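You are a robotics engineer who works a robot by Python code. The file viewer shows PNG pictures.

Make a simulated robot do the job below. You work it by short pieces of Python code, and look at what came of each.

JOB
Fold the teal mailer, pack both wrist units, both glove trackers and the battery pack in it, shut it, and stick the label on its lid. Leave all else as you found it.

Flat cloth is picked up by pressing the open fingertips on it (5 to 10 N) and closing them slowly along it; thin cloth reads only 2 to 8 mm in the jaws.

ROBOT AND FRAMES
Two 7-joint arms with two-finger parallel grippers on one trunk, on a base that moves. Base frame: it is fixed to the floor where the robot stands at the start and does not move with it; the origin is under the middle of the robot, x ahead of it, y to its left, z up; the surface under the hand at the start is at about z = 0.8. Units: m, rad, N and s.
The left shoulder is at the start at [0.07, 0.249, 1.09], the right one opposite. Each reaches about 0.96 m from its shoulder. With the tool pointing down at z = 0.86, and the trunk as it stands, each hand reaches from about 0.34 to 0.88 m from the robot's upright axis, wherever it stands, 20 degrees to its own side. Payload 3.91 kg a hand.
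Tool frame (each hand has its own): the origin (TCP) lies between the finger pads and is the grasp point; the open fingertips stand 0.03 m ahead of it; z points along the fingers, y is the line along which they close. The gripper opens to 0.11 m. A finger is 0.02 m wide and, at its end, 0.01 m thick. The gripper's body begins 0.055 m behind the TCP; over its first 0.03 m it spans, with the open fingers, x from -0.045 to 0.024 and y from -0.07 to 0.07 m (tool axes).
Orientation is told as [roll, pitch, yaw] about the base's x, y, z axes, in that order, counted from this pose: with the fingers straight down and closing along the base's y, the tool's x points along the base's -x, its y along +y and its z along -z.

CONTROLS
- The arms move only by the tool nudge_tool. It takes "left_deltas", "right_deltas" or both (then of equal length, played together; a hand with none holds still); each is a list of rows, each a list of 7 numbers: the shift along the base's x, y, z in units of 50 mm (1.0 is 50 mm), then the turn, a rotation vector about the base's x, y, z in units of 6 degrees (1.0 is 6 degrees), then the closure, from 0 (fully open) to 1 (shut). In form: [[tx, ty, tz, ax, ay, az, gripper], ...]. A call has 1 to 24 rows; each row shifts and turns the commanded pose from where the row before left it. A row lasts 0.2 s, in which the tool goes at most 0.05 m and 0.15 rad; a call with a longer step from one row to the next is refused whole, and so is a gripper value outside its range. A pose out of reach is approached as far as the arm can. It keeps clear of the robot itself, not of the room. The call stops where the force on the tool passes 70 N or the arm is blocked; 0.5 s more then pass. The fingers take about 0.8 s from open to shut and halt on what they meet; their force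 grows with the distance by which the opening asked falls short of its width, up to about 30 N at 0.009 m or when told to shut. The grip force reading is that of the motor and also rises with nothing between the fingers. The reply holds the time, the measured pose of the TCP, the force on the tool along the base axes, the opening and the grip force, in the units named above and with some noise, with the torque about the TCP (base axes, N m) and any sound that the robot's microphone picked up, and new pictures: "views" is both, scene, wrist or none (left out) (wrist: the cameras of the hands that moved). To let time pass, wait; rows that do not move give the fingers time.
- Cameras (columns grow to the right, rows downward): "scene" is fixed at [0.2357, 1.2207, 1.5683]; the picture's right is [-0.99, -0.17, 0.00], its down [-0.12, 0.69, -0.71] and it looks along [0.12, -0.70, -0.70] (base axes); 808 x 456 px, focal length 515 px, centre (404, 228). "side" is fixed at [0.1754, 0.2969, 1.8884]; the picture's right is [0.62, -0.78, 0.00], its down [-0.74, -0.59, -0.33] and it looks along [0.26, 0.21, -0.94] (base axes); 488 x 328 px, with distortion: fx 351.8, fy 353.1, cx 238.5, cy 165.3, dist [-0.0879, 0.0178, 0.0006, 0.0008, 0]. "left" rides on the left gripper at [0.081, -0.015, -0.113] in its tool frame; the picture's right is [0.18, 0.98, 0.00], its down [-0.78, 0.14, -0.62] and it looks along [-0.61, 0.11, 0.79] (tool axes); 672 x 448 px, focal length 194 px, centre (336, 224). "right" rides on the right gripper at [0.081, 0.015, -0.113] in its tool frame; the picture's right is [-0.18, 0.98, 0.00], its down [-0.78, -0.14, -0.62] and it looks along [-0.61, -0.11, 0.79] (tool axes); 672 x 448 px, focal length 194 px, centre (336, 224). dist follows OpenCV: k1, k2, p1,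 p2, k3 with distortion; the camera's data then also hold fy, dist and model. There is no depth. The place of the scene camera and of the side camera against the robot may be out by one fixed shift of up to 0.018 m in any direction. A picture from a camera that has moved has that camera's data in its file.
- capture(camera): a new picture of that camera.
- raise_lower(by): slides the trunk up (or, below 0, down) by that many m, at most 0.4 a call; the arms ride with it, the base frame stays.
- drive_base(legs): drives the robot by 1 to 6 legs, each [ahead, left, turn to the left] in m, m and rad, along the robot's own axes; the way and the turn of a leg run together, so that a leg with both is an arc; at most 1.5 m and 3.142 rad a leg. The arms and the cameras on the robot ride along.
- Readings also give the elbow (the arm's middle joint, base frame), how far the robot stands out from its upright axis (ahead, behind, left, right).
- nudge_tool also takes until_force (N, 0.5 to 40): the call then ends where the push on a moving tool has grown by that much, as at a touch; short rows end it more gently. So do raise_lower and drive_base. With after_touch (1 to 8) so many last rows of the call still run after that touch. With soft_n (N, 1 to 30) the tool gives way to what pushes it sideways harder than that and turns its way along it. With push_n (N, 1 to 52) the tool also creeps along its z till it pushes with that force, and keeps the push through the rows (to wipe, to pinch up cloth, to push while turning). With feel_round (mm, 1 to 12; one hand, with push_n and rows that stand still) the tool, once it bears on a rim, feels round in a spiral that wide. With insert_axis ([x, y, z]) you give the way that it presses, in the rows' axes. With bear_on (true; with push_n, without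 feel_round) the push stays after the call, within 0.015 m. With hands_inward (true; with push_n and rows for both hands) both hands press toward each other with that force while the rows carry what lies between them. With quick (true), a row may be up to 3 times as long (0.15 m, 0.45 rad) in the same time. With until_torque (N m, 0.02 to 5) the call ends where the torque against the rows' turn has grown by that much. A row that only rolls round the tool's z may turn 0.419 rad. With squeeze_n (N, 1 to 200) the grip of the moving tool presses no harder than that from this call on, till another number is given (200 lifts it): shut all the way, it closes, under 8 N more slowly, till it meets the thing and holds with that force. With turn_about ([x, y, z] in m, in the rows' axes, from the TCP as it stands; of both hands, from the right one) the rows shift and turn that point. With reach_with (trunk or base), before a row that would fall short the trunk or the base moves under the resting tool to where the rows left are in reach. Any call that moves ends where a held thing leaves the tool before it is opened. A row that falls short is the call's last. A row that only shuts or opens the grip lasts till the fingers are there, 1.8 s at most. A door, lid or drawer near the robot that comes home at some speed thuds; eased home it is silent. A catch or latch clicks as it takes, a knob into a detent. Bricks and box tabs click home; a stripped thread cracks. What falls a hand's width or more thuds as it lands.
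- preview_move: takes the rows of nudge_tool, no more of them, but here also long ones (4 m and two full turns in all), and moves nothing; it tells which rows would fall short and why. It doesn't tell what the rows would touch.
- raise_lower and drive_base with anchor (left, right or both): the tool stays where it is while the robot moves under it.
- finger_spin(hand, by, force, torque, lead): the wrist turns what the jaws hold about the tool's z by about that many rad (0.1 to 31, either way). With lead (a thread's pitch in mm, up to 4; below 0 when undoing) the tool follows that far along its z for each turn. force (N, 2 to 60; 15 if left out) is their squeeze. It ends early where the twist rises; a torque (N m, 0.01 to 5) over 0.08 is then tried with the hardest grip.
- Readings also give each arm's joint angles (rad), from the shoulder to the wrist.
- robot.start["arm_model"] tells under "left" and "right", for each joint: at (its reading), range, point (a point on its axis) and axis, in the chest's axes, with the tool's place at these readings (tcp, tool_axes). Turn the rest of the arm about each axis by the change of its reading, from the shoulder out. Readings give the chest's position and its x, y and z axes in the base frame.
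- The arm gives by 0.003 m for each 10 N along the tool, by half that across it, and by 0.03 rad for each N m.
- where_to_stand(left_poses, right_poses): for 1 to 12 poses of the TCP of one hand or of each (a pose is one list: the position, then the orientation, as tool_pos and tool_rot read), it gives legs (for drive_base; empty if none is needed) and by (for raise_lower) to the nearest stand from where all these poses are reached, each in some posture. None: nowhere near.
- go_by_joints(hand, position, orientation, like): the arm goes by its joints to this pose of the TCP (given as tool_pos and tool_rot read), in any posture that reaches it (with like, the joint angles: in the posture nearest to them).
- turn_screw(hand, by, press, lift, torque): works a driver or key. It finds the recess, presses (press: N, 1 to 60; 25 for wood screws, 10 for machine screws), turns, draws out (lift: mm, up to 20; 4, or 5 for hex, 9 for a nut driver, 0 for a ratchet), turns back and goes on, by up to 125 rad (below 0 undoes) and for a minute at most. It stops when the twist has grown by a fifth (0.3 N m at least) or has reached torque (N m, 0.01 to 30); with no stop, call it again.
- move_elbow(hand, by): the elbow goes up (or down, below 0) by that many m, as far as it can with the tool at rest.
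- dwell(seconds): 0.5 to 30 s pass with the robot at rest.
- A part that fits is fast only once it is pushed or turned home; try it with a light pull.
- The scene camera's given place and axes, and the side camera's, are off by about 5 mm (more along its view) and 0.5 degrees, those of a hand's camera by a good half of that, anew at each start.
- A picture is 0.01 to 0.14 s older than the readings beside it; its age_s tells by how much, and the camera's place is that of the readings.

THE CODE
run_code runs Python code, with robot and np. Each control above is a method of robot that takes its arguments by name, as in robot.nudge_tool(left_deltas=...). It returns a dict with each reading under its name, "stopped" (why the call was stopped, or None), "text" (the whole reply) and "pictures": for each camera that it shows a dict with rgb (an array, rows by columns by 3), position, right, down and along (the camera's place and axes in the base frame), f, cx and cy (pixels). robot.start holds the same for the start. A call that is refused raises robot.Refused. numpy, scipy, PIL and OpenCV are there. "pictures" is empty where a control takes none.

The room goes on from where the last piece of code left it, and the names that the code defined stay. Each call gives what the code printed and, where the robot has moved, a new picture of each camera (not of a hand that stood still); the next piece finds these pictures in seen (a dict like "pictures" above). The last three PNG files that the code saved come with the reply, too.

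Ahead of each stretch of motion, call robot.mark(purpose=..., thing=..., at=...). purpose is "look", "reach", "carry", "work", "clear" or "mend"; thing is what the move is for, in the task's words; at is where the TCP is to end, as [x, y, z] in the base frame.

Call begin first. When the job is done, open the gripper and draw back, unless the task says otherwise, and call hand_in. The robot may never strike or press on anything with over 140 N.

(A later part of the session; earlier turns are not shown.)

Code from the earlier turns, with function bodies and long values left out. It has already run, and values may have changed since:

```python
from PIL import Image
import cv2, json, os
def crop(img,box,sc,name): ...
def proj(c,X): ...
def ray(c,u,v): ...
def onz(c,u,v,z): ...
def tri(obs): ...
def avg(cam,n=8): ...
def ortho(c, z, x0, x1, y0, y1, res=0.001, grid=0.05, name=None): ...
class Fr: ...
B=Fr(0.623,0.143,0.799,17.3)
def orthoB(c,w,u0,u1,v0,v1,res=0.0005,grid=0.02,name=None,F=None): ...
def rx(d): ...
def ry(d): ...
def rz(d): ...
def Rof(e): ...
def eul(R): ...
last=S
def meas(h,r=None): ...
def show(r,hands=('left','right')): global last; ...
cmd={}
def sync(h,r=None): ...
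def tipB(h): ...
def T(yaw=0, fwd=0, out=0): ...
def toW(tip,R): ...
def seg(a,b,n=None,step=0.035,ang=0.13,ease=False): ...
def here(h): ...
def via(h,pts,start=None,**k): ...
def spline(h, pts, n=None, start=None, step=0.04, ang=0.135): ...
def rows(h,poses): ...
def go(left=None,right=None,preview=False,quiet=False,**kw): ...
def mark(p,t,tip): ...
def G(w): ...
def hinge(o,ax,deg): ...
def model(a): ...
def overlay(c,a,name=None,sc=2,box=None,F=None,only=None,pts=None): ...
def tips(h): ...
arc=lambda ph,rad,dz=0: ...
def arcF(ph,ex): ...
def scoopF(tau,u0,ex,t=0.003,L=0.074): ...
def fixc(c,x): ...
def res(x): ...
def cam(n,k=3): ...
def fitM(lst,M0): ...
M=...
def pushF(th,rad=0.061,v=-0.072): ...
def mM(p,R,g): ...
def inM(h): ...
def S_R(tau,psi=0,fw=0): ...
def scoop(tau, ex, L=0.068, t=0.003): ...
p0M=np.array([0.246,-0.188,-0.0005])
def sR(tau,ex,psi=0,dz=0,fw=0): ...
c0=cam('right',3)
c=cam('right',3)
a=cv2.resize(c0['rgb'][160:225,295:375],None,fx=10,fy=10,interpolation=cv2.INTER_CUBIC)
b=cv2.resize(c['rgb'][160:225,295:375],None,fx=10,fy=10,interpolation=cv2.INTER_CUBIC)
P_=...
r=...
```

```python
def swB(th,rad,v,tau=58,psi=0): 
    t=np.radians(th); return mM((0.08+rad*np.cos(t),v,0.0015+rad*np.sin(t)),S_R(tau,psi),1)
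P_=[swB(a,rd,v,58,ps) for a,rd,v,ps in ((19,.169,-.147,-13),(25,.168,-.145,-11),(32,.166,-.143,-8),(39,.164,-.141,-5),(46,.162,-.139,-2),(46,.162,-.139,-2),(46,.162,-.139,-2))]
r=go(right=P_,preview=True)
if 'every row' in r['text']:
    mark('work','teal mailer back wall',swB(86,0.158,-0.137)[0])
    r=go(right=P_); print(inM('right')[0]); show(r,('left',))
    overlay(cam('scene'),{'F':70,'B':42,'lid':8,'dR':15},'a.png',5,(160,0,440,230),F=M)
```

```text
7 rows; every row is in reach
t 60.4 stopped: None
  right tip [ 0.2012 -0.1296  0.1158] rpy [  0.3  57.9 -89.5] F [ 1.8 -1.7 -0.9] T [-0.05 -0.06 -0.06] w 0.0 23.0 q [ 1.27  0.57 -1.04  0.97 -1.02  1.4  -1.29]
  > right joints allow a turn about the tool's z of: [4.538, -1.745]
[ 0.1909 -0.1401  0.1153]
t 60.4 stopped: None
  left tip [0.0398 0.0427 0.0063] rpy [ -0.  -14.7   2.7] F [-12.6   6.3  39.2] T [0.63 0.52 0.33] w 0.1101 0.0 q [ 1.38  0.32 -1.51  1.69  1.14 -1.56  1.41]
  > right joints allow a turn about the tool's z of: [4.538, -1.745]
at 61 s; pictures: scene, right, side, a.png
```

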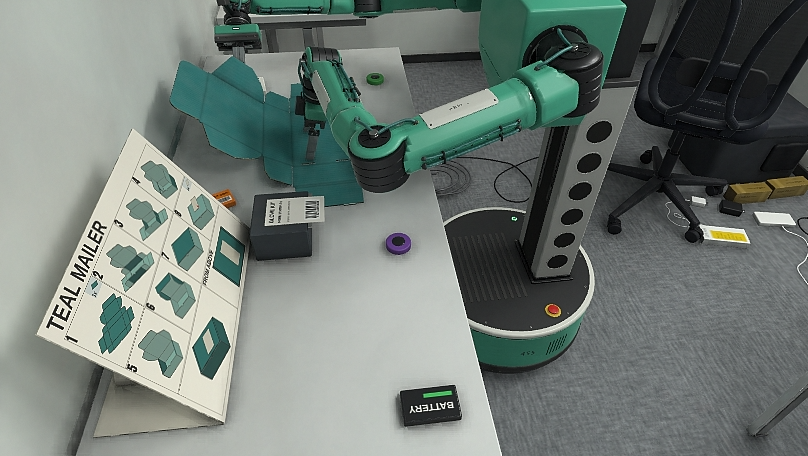

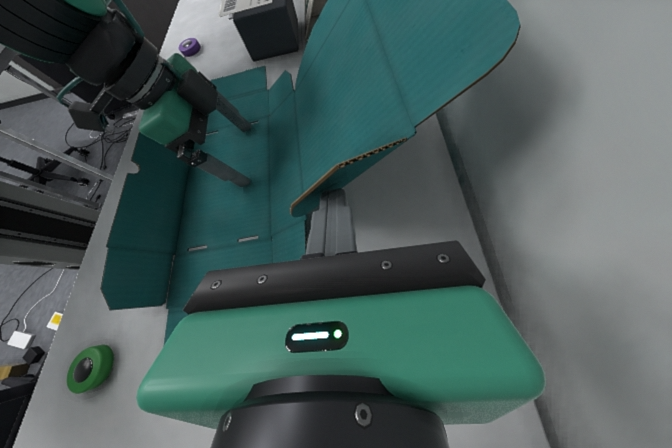

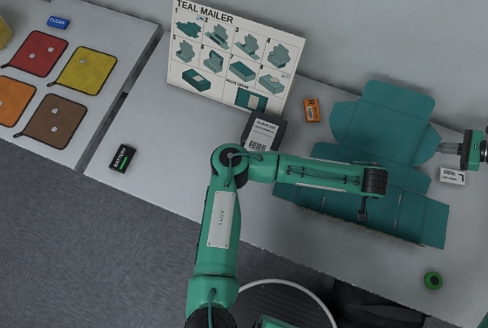

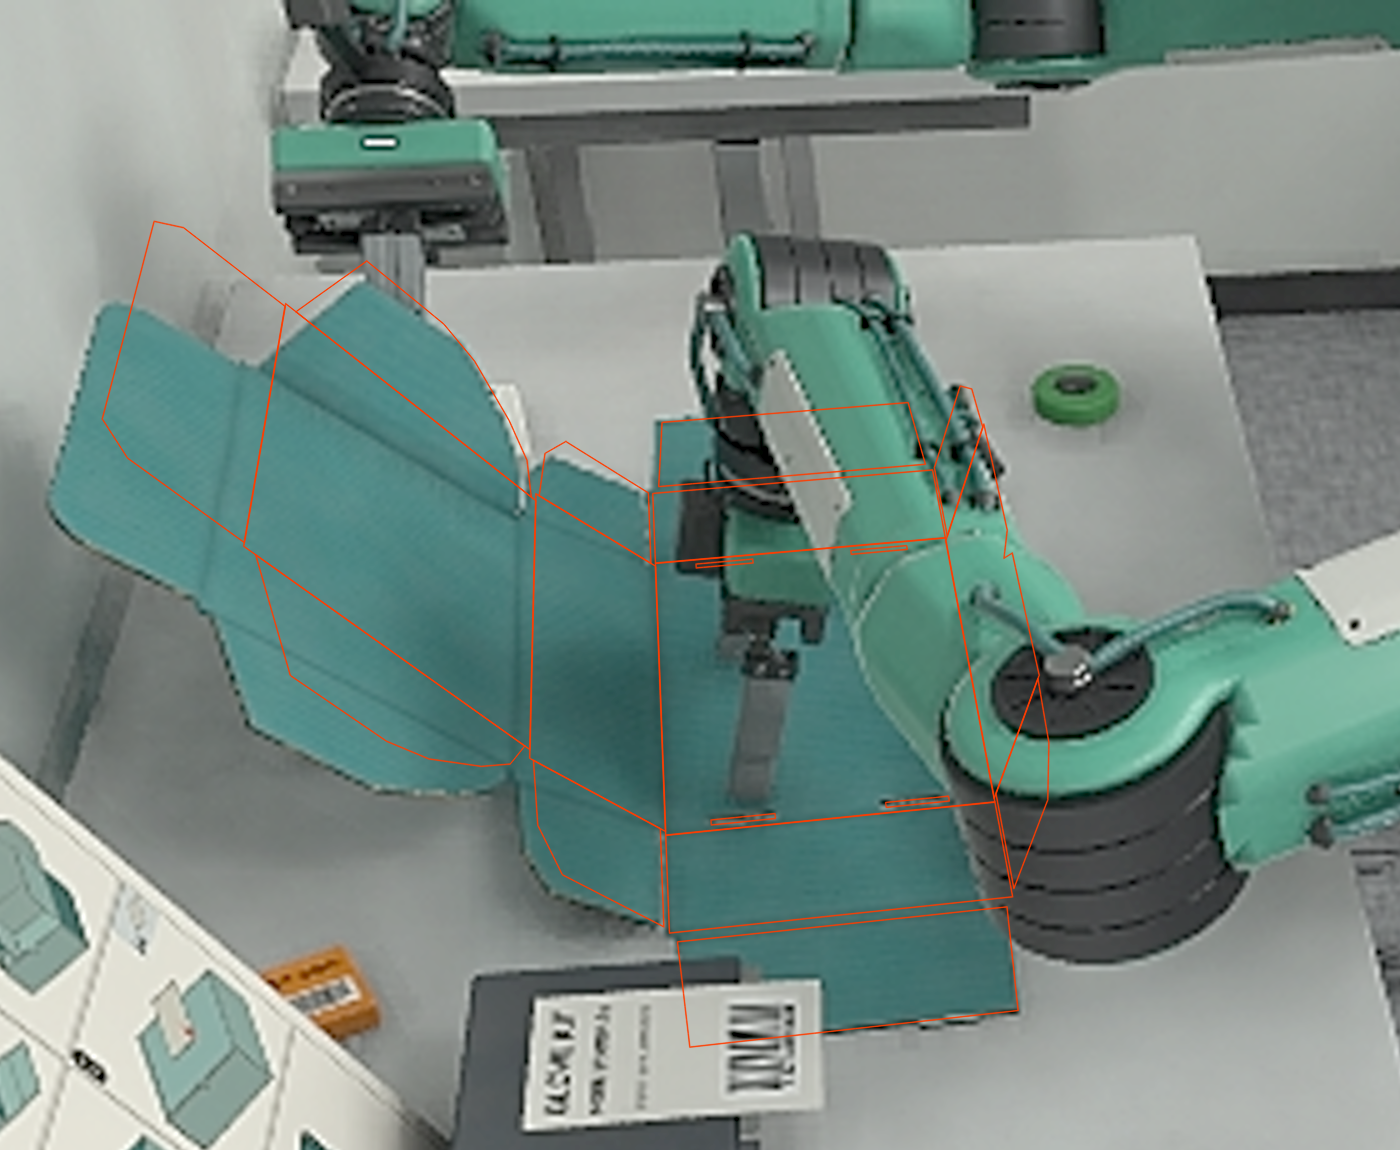

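```python
P_=[swB(a,rd,v,58,0) for a,rd,v in ((54,.160,-.137),(63,.158,-.134),(72,.156,-.131),(81,.154,-.129),(89,.153,-.127),(95,.152,-.126),(95,.152,-.126),(95,.152,-.126))]
r=go(right=P_,preview=True)
if 'every row' in r['text']:
    r=go(right=P_); print(inM('right')[0]); show(r,('left',))
    overlay(cam('scene'),{'F':70,'B':90,'lid':10,'dR':35},'a.png',5,(160,0,440,230),F=M)
    overlay(cam('right'),{'F':70,'B':90,'lid':10,'dR':35},'b.png',2,F=M)
```

```text
8 rows; every row is in reach
t 62.3 stopped: None
  right tip [ 0.0754 -0.1226  0.1514] rpy [ -0.2  58.  -87.7] F [ 0.7 -1.5  2. ] T [ 0.05  0.03 -0.06] w 0.0 23.2 q [ 1.17  0.84 -1.01  1.54 -0.98  1.26 -1.06]
  > right joints allow a turn about the tool's z of: [4.712, -2.094]
[ 0.0655 -0.1277  0.1509]
t 62.3 stopped: None
  left tip [0.0398 0.0427 0.0063] rpy [ -0.  -14.7   2.7] F [-12.2   5.6  38.5] T [0.63 0.44 0.33] w 0.1101 0.0 q [ 1.38  0.32 -1.51  1.69  1.14 -1.55  1.41]
  > right joints allow a turn about the tool's z of: [4.712, -2.094]
at 62 s; pictures: scene, right, side, a.png, b.png
```

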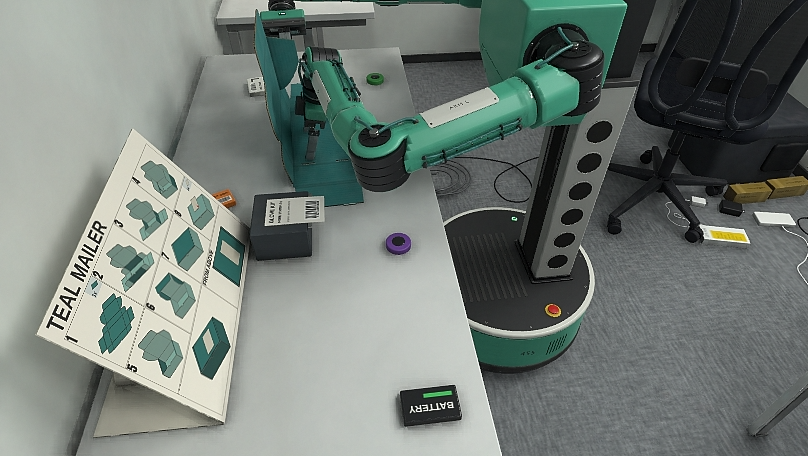

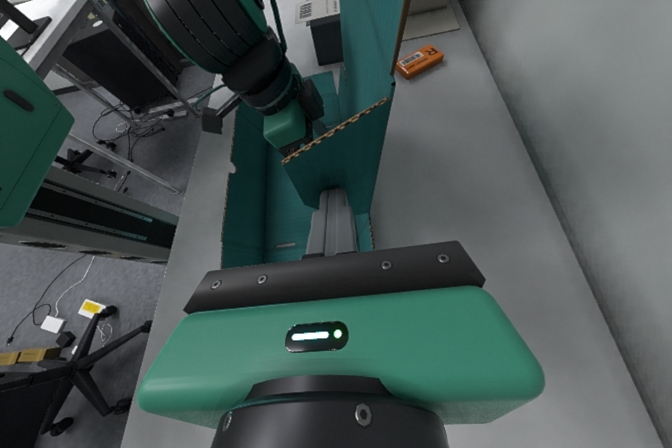

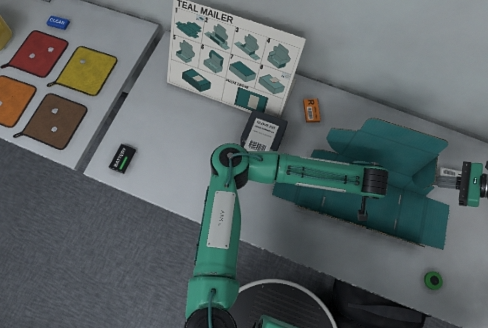

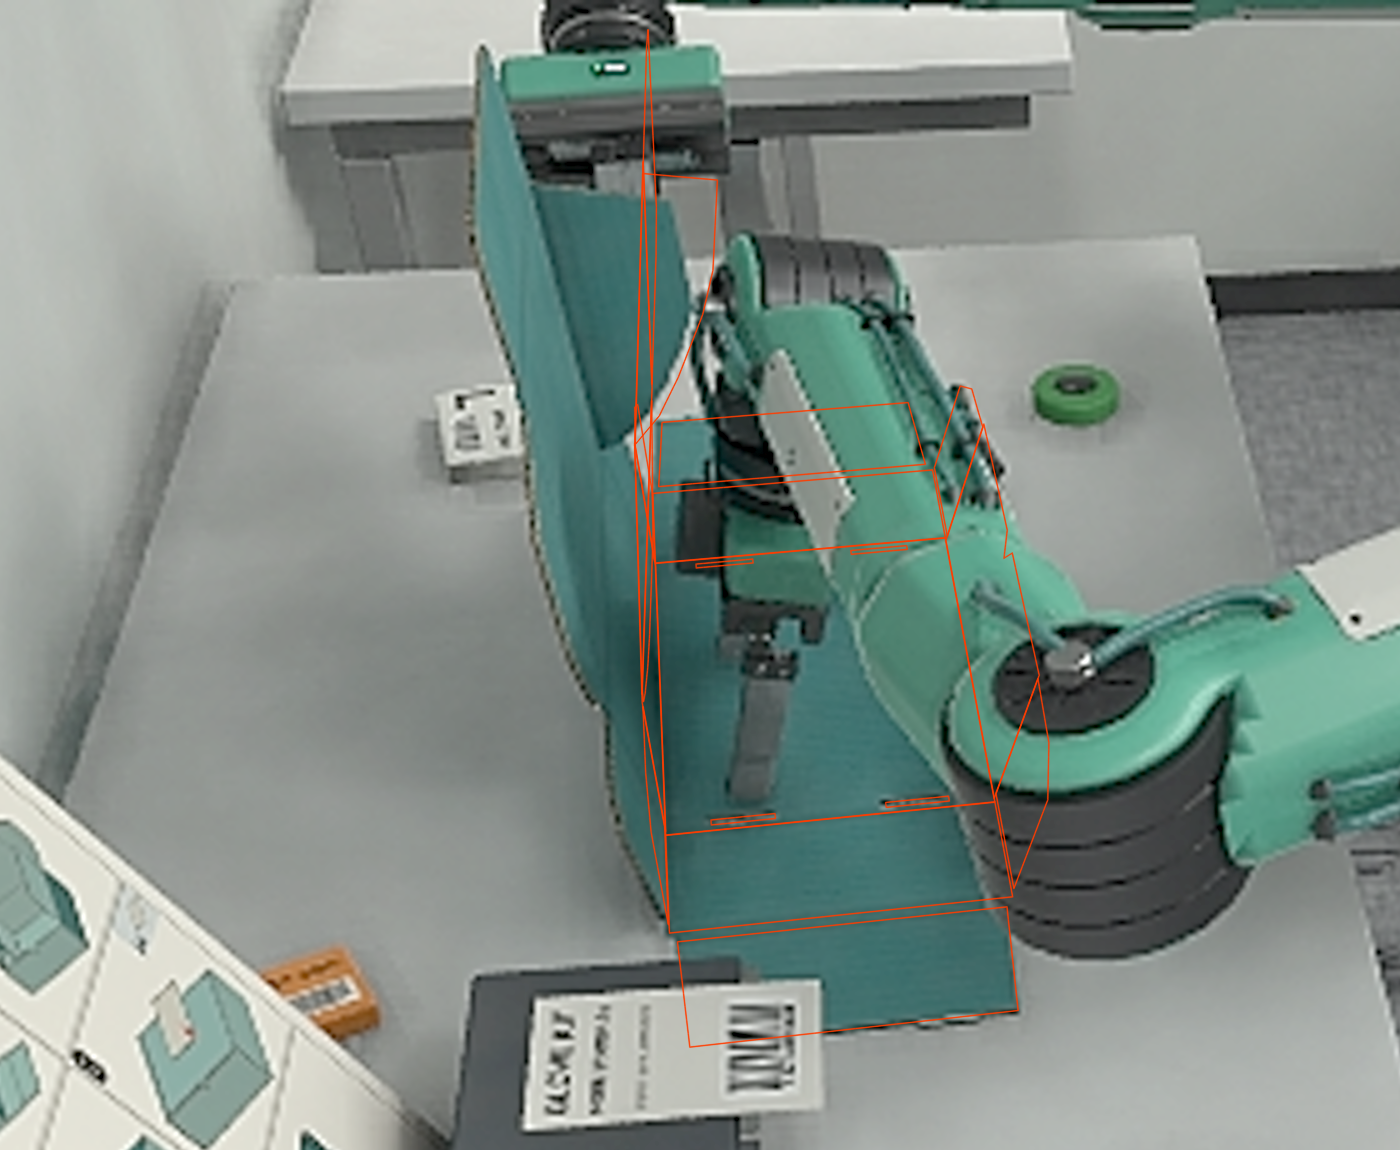

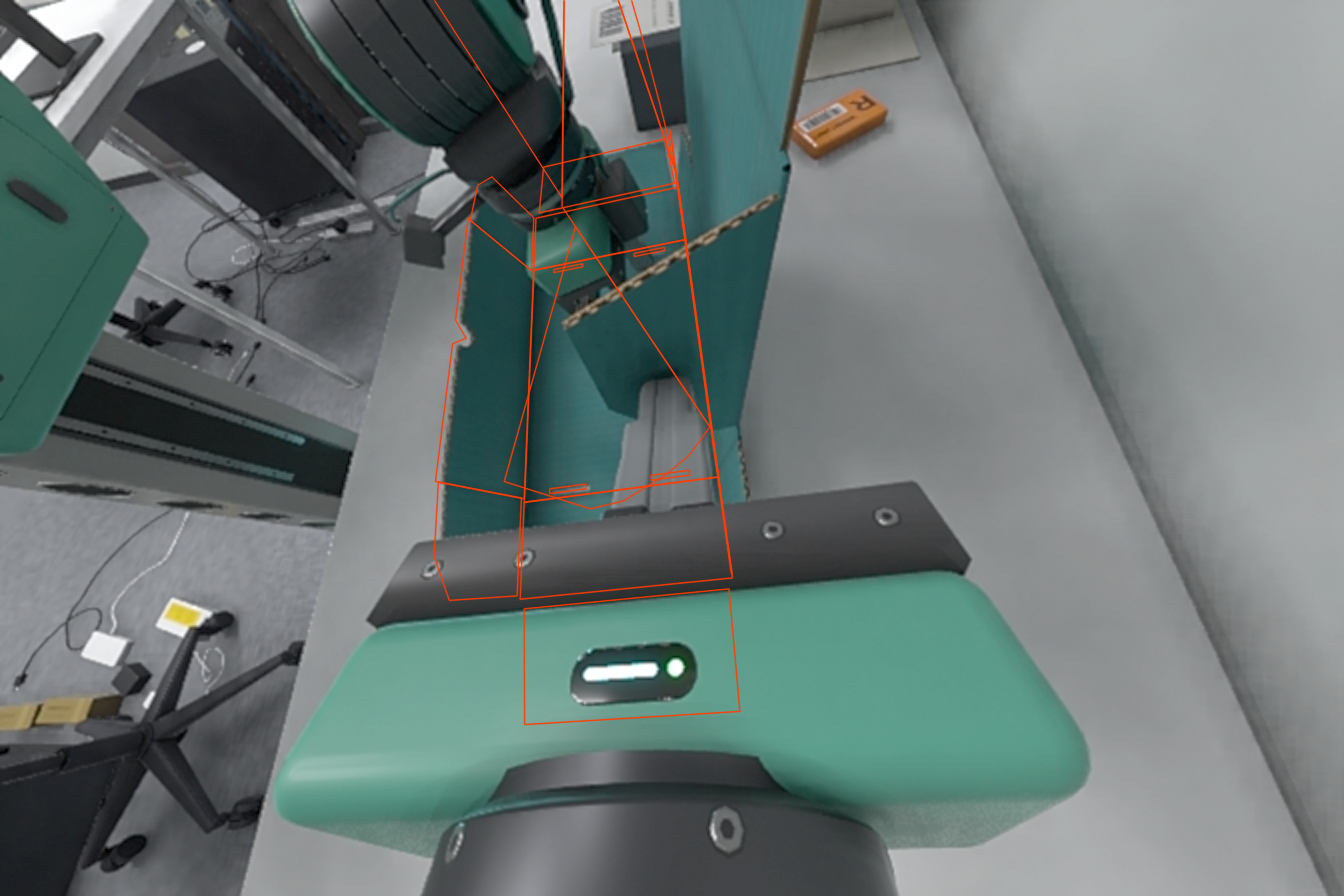

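```python
P_=[swB(a,rd,v,58,0) for a,rd,v in ((86,.152,-.131),(74,.152,-.137),(60,.152,-.142),(46,.150,-.146),(33,.146,-.148),(22,.138,-.148),(15,.124,-.146),(14,.108,-.138),(14,.108,-.138))]
r=go(right=P_,preview=True)
if 'every row' in r['text']:
    mark('reach','teal mailer back wall',P_[-1][0])
    r=go(right=P_); print(inM('right')[0])
    overlay(cam('scene'),{'F':70,'B':28,'lid':0,'dR':30},'a.png',5,(160,0,440,230),F=M)
    overlay(cam('right'),{'F':70,'B':28,'lid':0,'dR':30},'b.png',2,F=M)
```

```text
9 rows; every row is in reach
t 64.4 stopped: None
  right tip [ 0.1938 -0.1271  0.0263] rpy [ -0.3  58.  -87.7] F [ 0.7  0.8 -0.2] T [-0.01 -0.02  0.02] w 0.0 22.5 q [ 1.15  0.53 -1.04  0.89 -1.04  1.39 -1.45]
  > right joints allow a turn about the tool's z of: [4.712, -1.571]
[ 0.1835 -0.1374  0.0258]
at 64 s; pictures: scene, right, side, a.png, b.png
```

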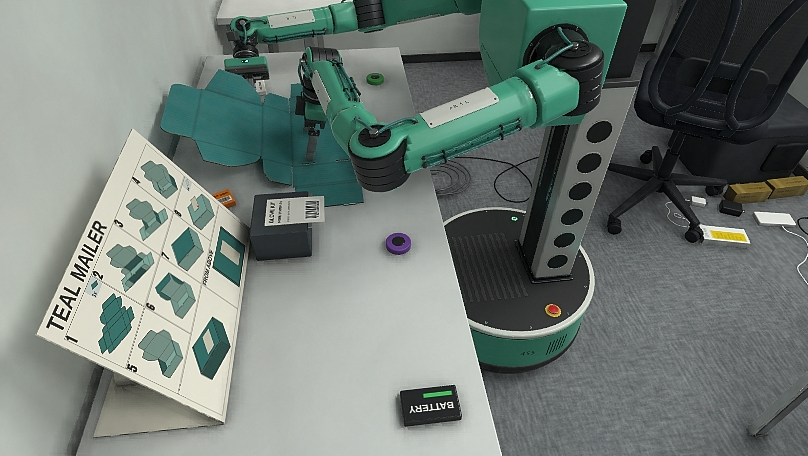

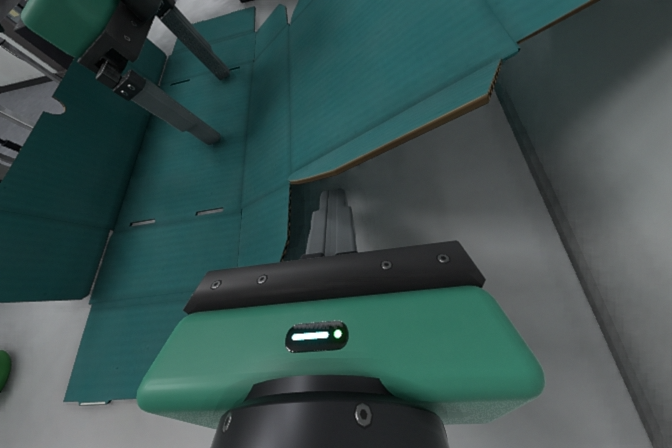

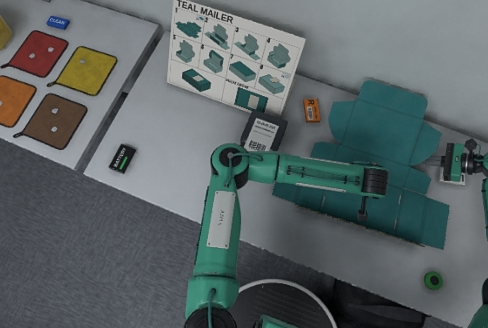

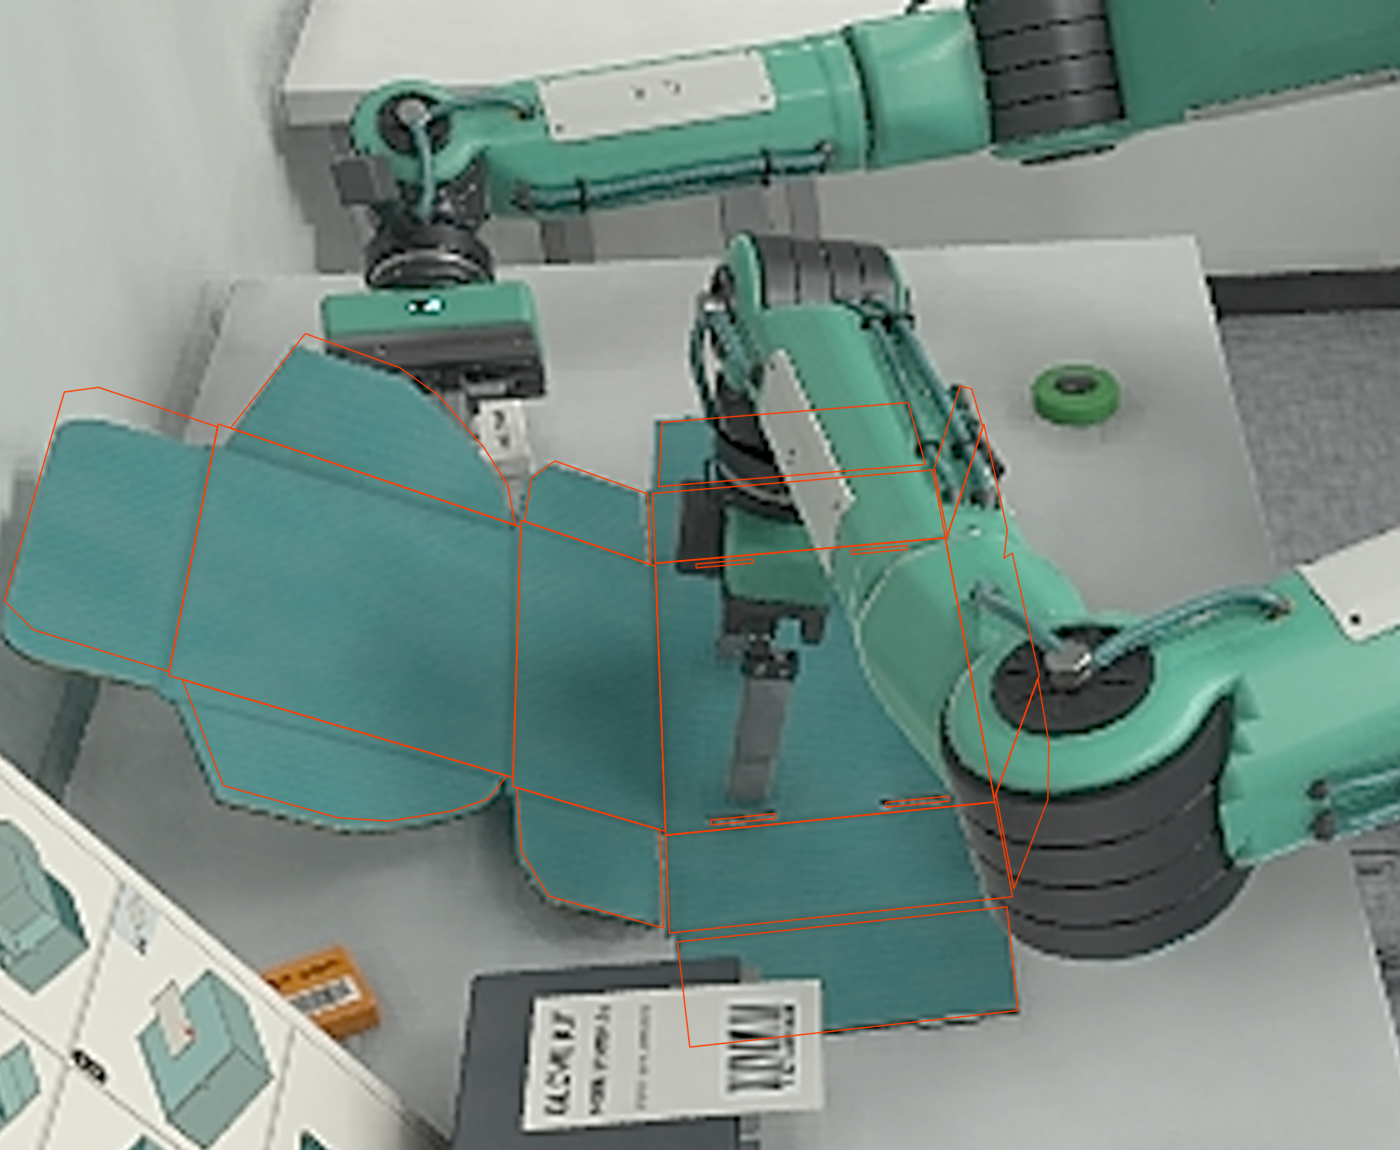

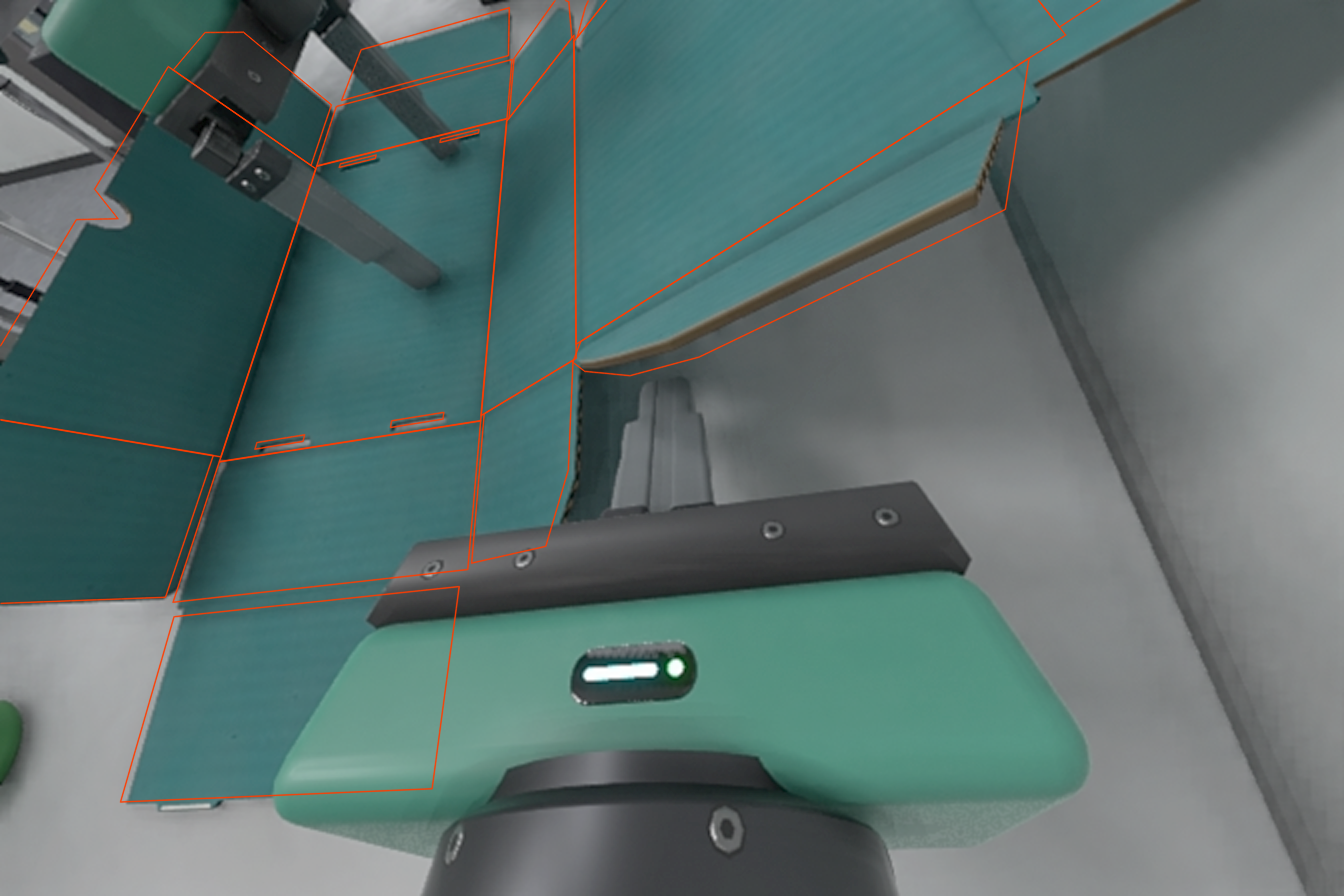

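```python
def unload(h,k=0.00036):
    sync(h); p,R=cmd[h]; cmd[h]=(p-k*np.array(last[h+'_ft_force']),R)
unload('left'); p,R=tipB('left'); print(p)
HL=T(0,12,-10)
Lp=spline('left',[(p+[-0.003,0,0.03],R,0),mM((0.01,0.15,0.04),T(0,13,-4),0.7),mM((-0.035,0.245,0.025),HL,1),mM((-0.038,0.249,0.012),HL,1)],n=9)
Rp=via('right',[(*swB(13,.100,-.103,58,0),6)])
r=go(Lp,Rp,preview=True)
if 'every row' in r['text']:
    mark('reach','teal mailer left side panel',Lp[-1][0])
    r=go(Lp,Rp)
    sync('left'); p,R=tipB('left'); print(inM('left')[0])
    mark('work','teal mailer left side panel',(p[0],p[1],0.005))
    r=go(left=via('left',[((p[0],p[1],0.002),R,1,2)]))
    r=go(left=[here('left')]*3,push_n=32,bear_on=True)
```

```text
[ 0.0437  0.0409 -0.008 ]
9 rows; every row is in reach
t 67.4 stopped: None
  left tip [-0.0432  0.2512  0.0077] rpy [-11.  -11.9   4.6] F [-0.1 -0.7  0.3] T [-0.02  0.02  0.  ] w 0.0 23.4 q [ 1.27  1.   -1.4   2.16  1.25 -1.34  1.23]
  right tip [ 0.1856 -0.0928  0.0219] rpy [ -0.6  58.  -87.8] F [ 0.   0.4 -1. ] T [-0.01 -0.02  0.02] w 0.0 23.2 q [ 1.14  0.54 -1.08  0.99 -1.03  1.31 -1.39]
  > left joints allow a turn about the tool's z of: [4.189, -1.745]
  > right joints allow a turn about the tool's z of: [4.887, -1.571]
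[-0.0368  0.2509  0.0072]
t 68.1 stopped: None
  left tip [-0.0425  0.2523  0.0067] rpy [-11.  -12.    4.6] F [0.  0.1 7.8] T [-0.    0.03 -0.01] w 0.0 23.4 q [ 1.26  1.   -1.4   2.16  1.24 -1.34  1.23]
  > left joints allow a turn about the tool's z of: [4.189, -1.745]
t 68.9 stopped: None
  left tip [-0.0446  0.251   0.0056] rpy [-10.9 -12.    4.6] F [-6.9  4.5 30.3] T [ 0.1   0.3  -0.02] w 0.0 23.6 q [ 1.26  0.99 -1.4   2.15  1.24 -1.34  1.22]
  > left joints allow a turn about the tool's z of: [4.189, -1.745]
at 69 s; pictures: scene, right, left, side
```

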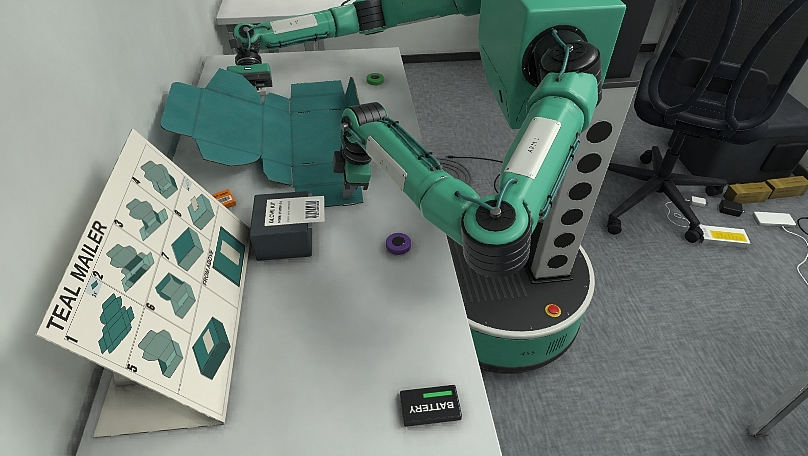

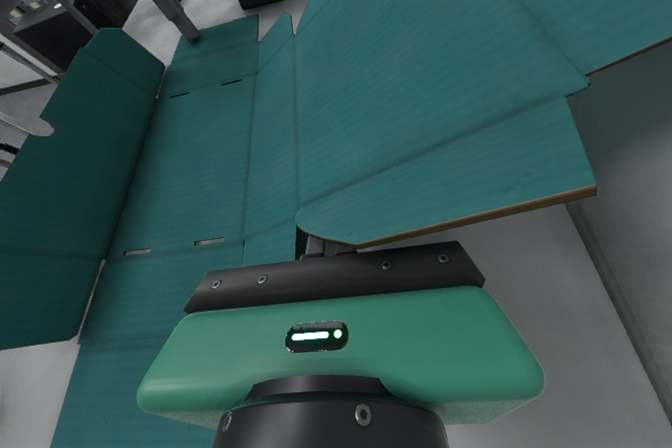

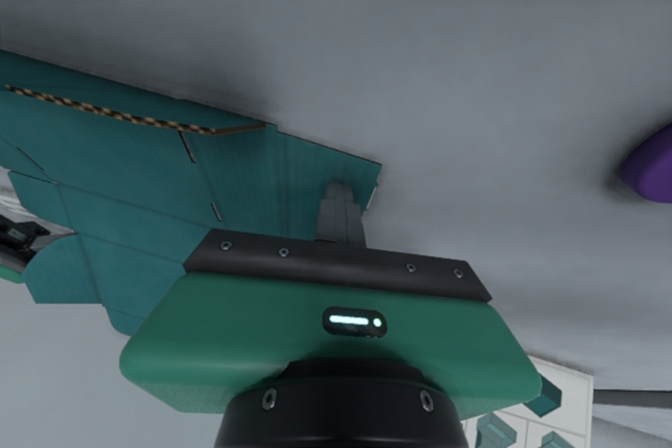

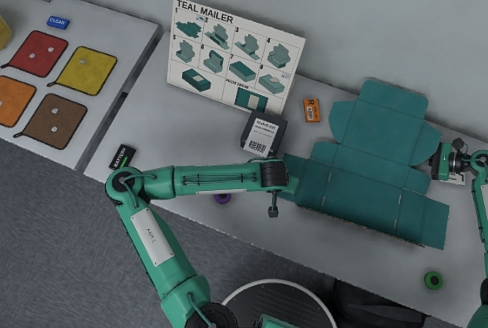

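```python
P_=[swB(a,rd,v,ta,ps) for a,rd,v,ta,ps in ((22,.100,-.102,60,1),(34,.099,-.101,61,4),(47,.098,-.101,61,9),(61,.097,-.101,60,14),(75,.096,-.101,58,18),(89,.095,-.101,57,20),(103,.095,-.101,56,20),(103,.095,-.101,56,20))]
P2=[swB(a,rd,v,ta,ps) for a,rd,v,ta,ps in ((113,.095,-.101,55,18),(122,.094,-.101,54,15),(130,.094,-.101,53,12),(136,.094,-.101,52,10),(136,.094,-.101,52,10),(136,.094,-.101,52,10))]
r=go(right=P_+P2,preview=True)
if 'every row' in r['text']:
    mark('work','teal mailer back wall',P2[-1][0])
    r=go(right=P_); print(inM('right')[0]); show(r,('left',))
    overlay(cam('scene'),{'F':70,'B':105,'lid':6,'dR':38},'a.png',5,(160,0,440,230),F=M)
    overlay(cam('side'),{'F':70,'B':105,'lid':6,'dR':38},'b.png',6,(260,100,488,280),F=M)
```

```text
14 rows; every row is in reach
t 70.9 stopped: None
  right tip [ 0.0644 -0.097   0.0932] rpy [ -0.4  55.9 -67.8] F [ 3.8 -3.1 -0.1] T [-0.07 -0.04 -0.04] w 0.0 23.4 q [ 1.17  0.68 -1.07  1.34 -0.97  1.53 -1.35]
  > right joints allow a turn about the tool's z of: [5.061, -1.745]
[ 0.0556 -0.1017  0.0927]
t 70.9 stopped: None
  left tip [-0.0436  0.2499  0.0055] rpy [-11.  -11.9   4.4] F [-7.4  4.  31.3] T [ 0.08  0.3  -0.1 ] w 0.0 23.0 q [ 1.26  0.99 -1.4   2.15  1.25 -1.34  1.22]
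  > right joints allow a turn about the tool's z of: [5.061, -1.745]
at 71 s; pictures: scene, right, side, a.png, b.png
```

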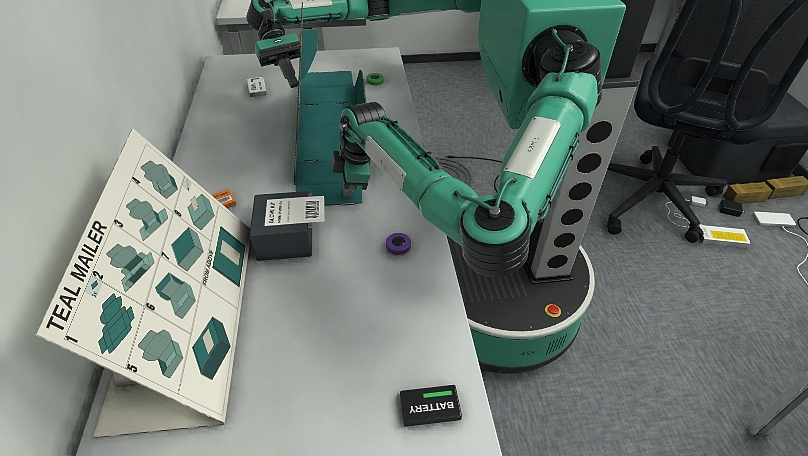

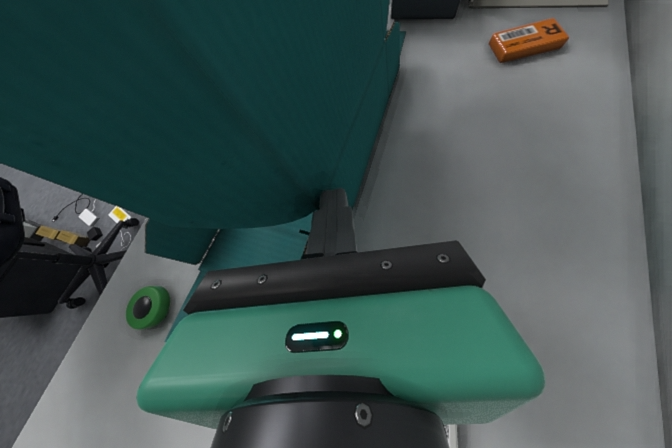

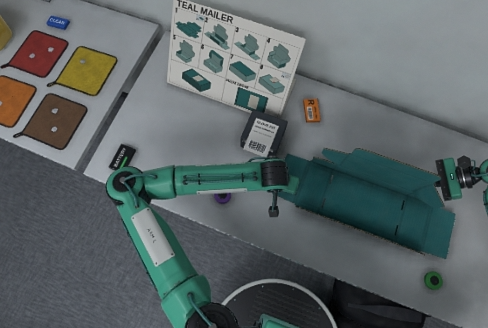

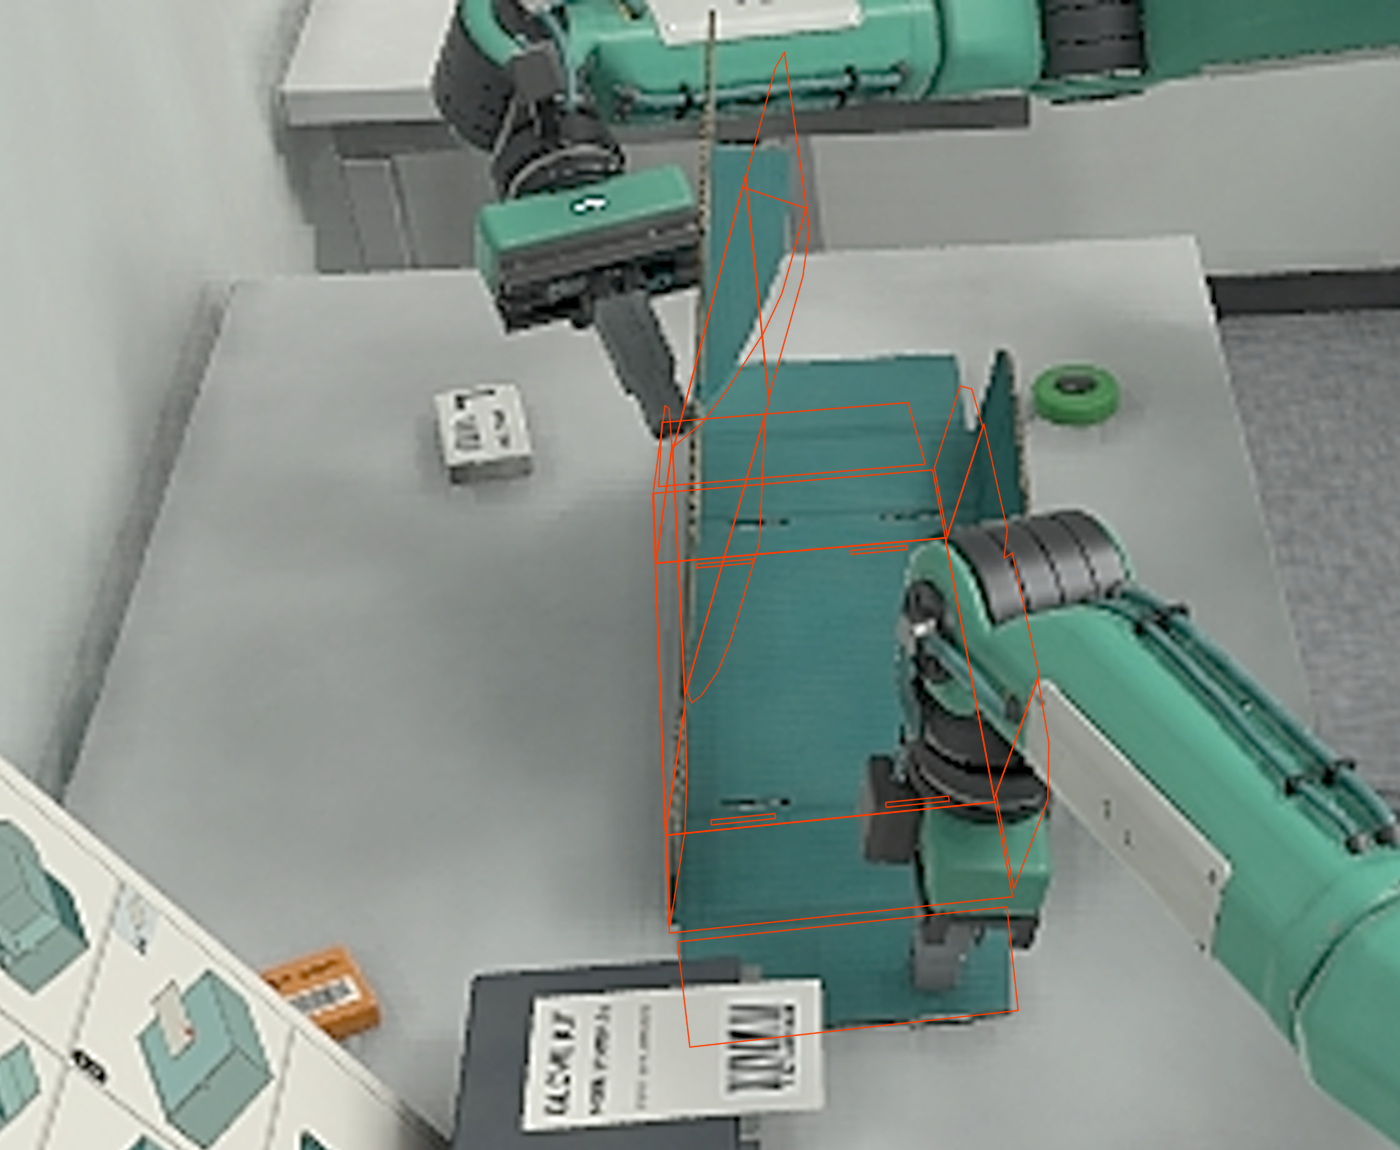

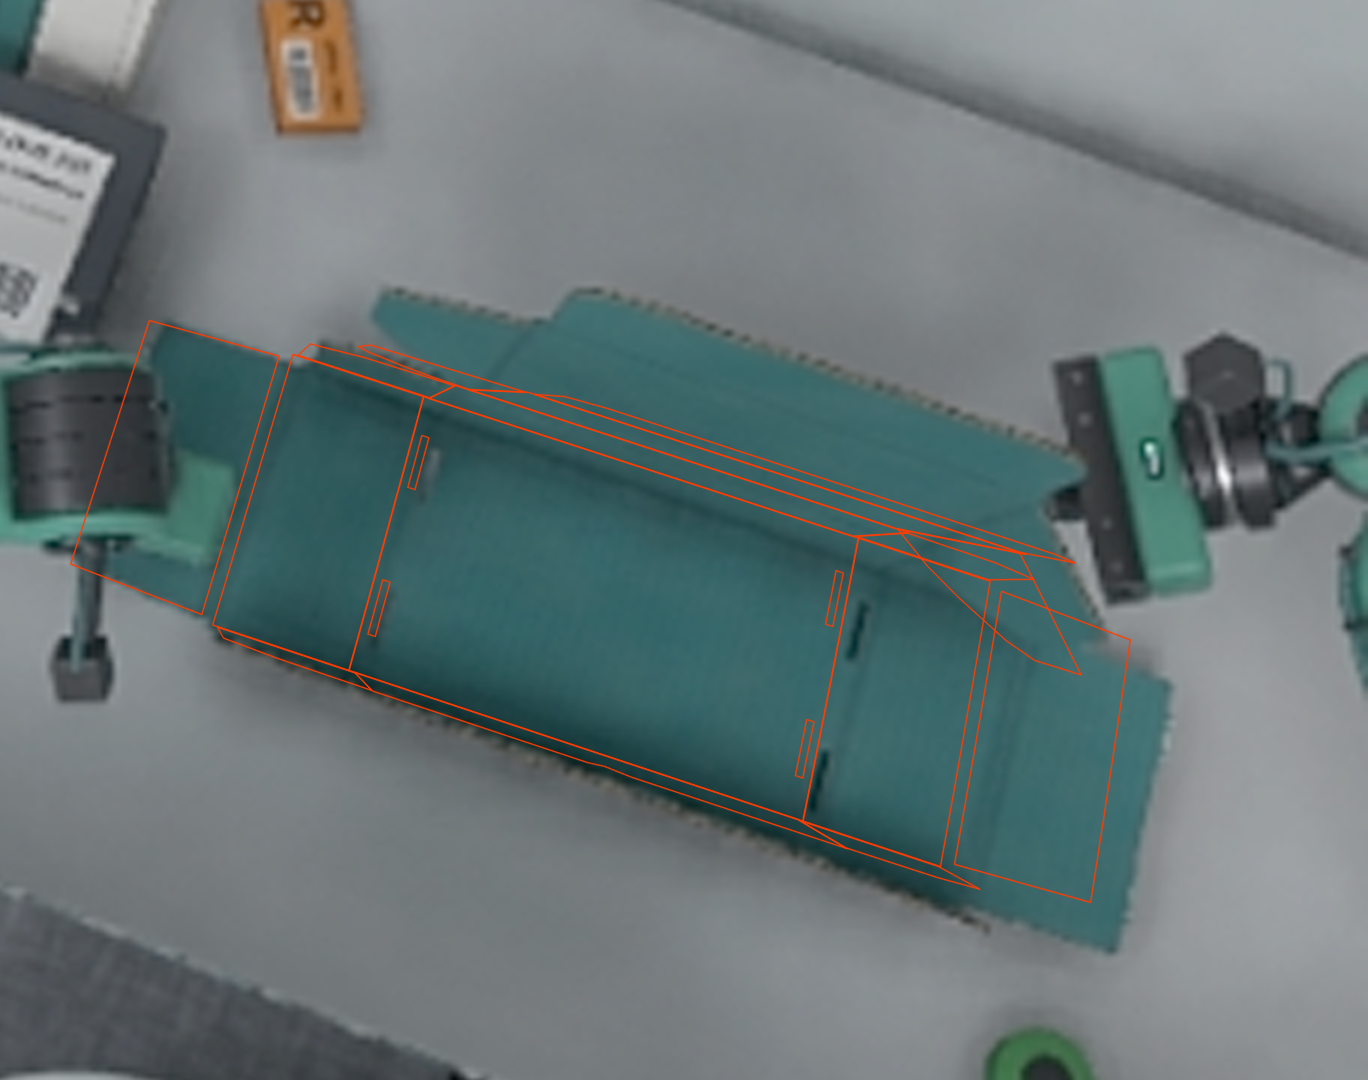

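```python
cS=cam('scene'); cD=cam('side')
def sp(u,v,o,s): return (o[0]+u/s,o[1]+v/s)
for nm,a,b in [('sRb1',(733,521),(864,602)),('sRb0',(789,521),(851,659)),('sRf1',(880,517),(827,752)),('sLb1',(720,803),(435,448)),('sLb0',(790,802),(423,502)),('RIf',(957,355),(1116,953))]:
    X,e=tri([(cS,*sp(*a,(160,0),5)),(cD,*sp(*b,(260,100),6))]); print(nm,B.b(X),e)
```

```text
sRb1 [ 0.0455 -0.1193  0.0261] [array([-0.4, -0.2]), array([-0.2,  0.3])]
sRb0 [ 0.015  -0.1211  0.0226] [array([-0.2, -0.1]), array([-0.1,  0.2])]
sRf1 [-0.0356 -0.1214  0.0208] [array([0.2, 0. ]), array([ 0.1, -0.1])]
sLb1 [0.0514 0.115  0.0099] [array([0.4, 0.1]), array([ 0.1, -0.2])]
sLb0 [0.0195 0.1123 0.0063] [array([-0.3, -0.1]), array([-0.2,  0.2])]
RIf [-0.0865 -0.2813  0.0319] [array([-0.4, -0.2]), array([-0.3,  0.4])]
at 71 s; pictures: none, as the robot has not moved
```

```python
def swB2(th,rad,tau,psi,uh=0.066,v=-0.100):
    t=np.radians(th); return (np.array([uh+rad*np.cos(t),v,0.002+rad*np.sin(t)]),S_R(tau,psi),1)
P2=[swB2(*a) for a in ((97,.083,53,20),(104,.076,50,19),(113,.072,48,17),(122,.070,47,14),(130,.069,46,12),(134,.069,46,10),(134,.069,46,10),(134,.069,46,10))]
r=go(right=P2,preview=True)
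if 'every row' in r['text']:
    mark('work','teal mailer back wall',P2[-1][0])
    r=go(right=P2); show(r,('left',))
    M=Fr(*B.w([-0.010,-0.003,0])[:2],0.7995,17.3-0.8)
    overlay(cam('scene'),{'F':70,'B':143,'lid':0,'dR':38},'a.png',5,(160,0,440,230),F=M)
    overlay(cam('side'),{'F':70,'B':143,'lid':0,'dR':38},'b.png',6,(260,100,488,280),F=M)
```

```text
8 rows; every row is in reach
t 72.8 stopped: None
  right tip [ 0.0147 -0.0996  0.0535] rpy [  0.3  46.5 -79.9] F [ 3.6 -1.1  6.1] T [ 0.06 -0.06 -0.09] w 0.0 23.2 q [ 1.1   0.86 -1.12  1.7  -1.18  1.24 -1.06]
  > right joints allow a turn about the tool's z of: [4.712, -1.92]
t 72.8 stopped: None
  left tip [-0.0431  0.2494  0.0055] rpy [-11.2 -12.    4.5] F [-3.8  2.7 31.5] T [ 0.02  0.22 -0.04] w 0.0 23.6 q [ 1.25  0.99 -1.4   2.15  1.25 -1.33  1.22]
  > right joints allow a turn about the tool's z of: [4.712, -1.92]
at 73 s; pictures: scene, right, side, a.png, b.png
```

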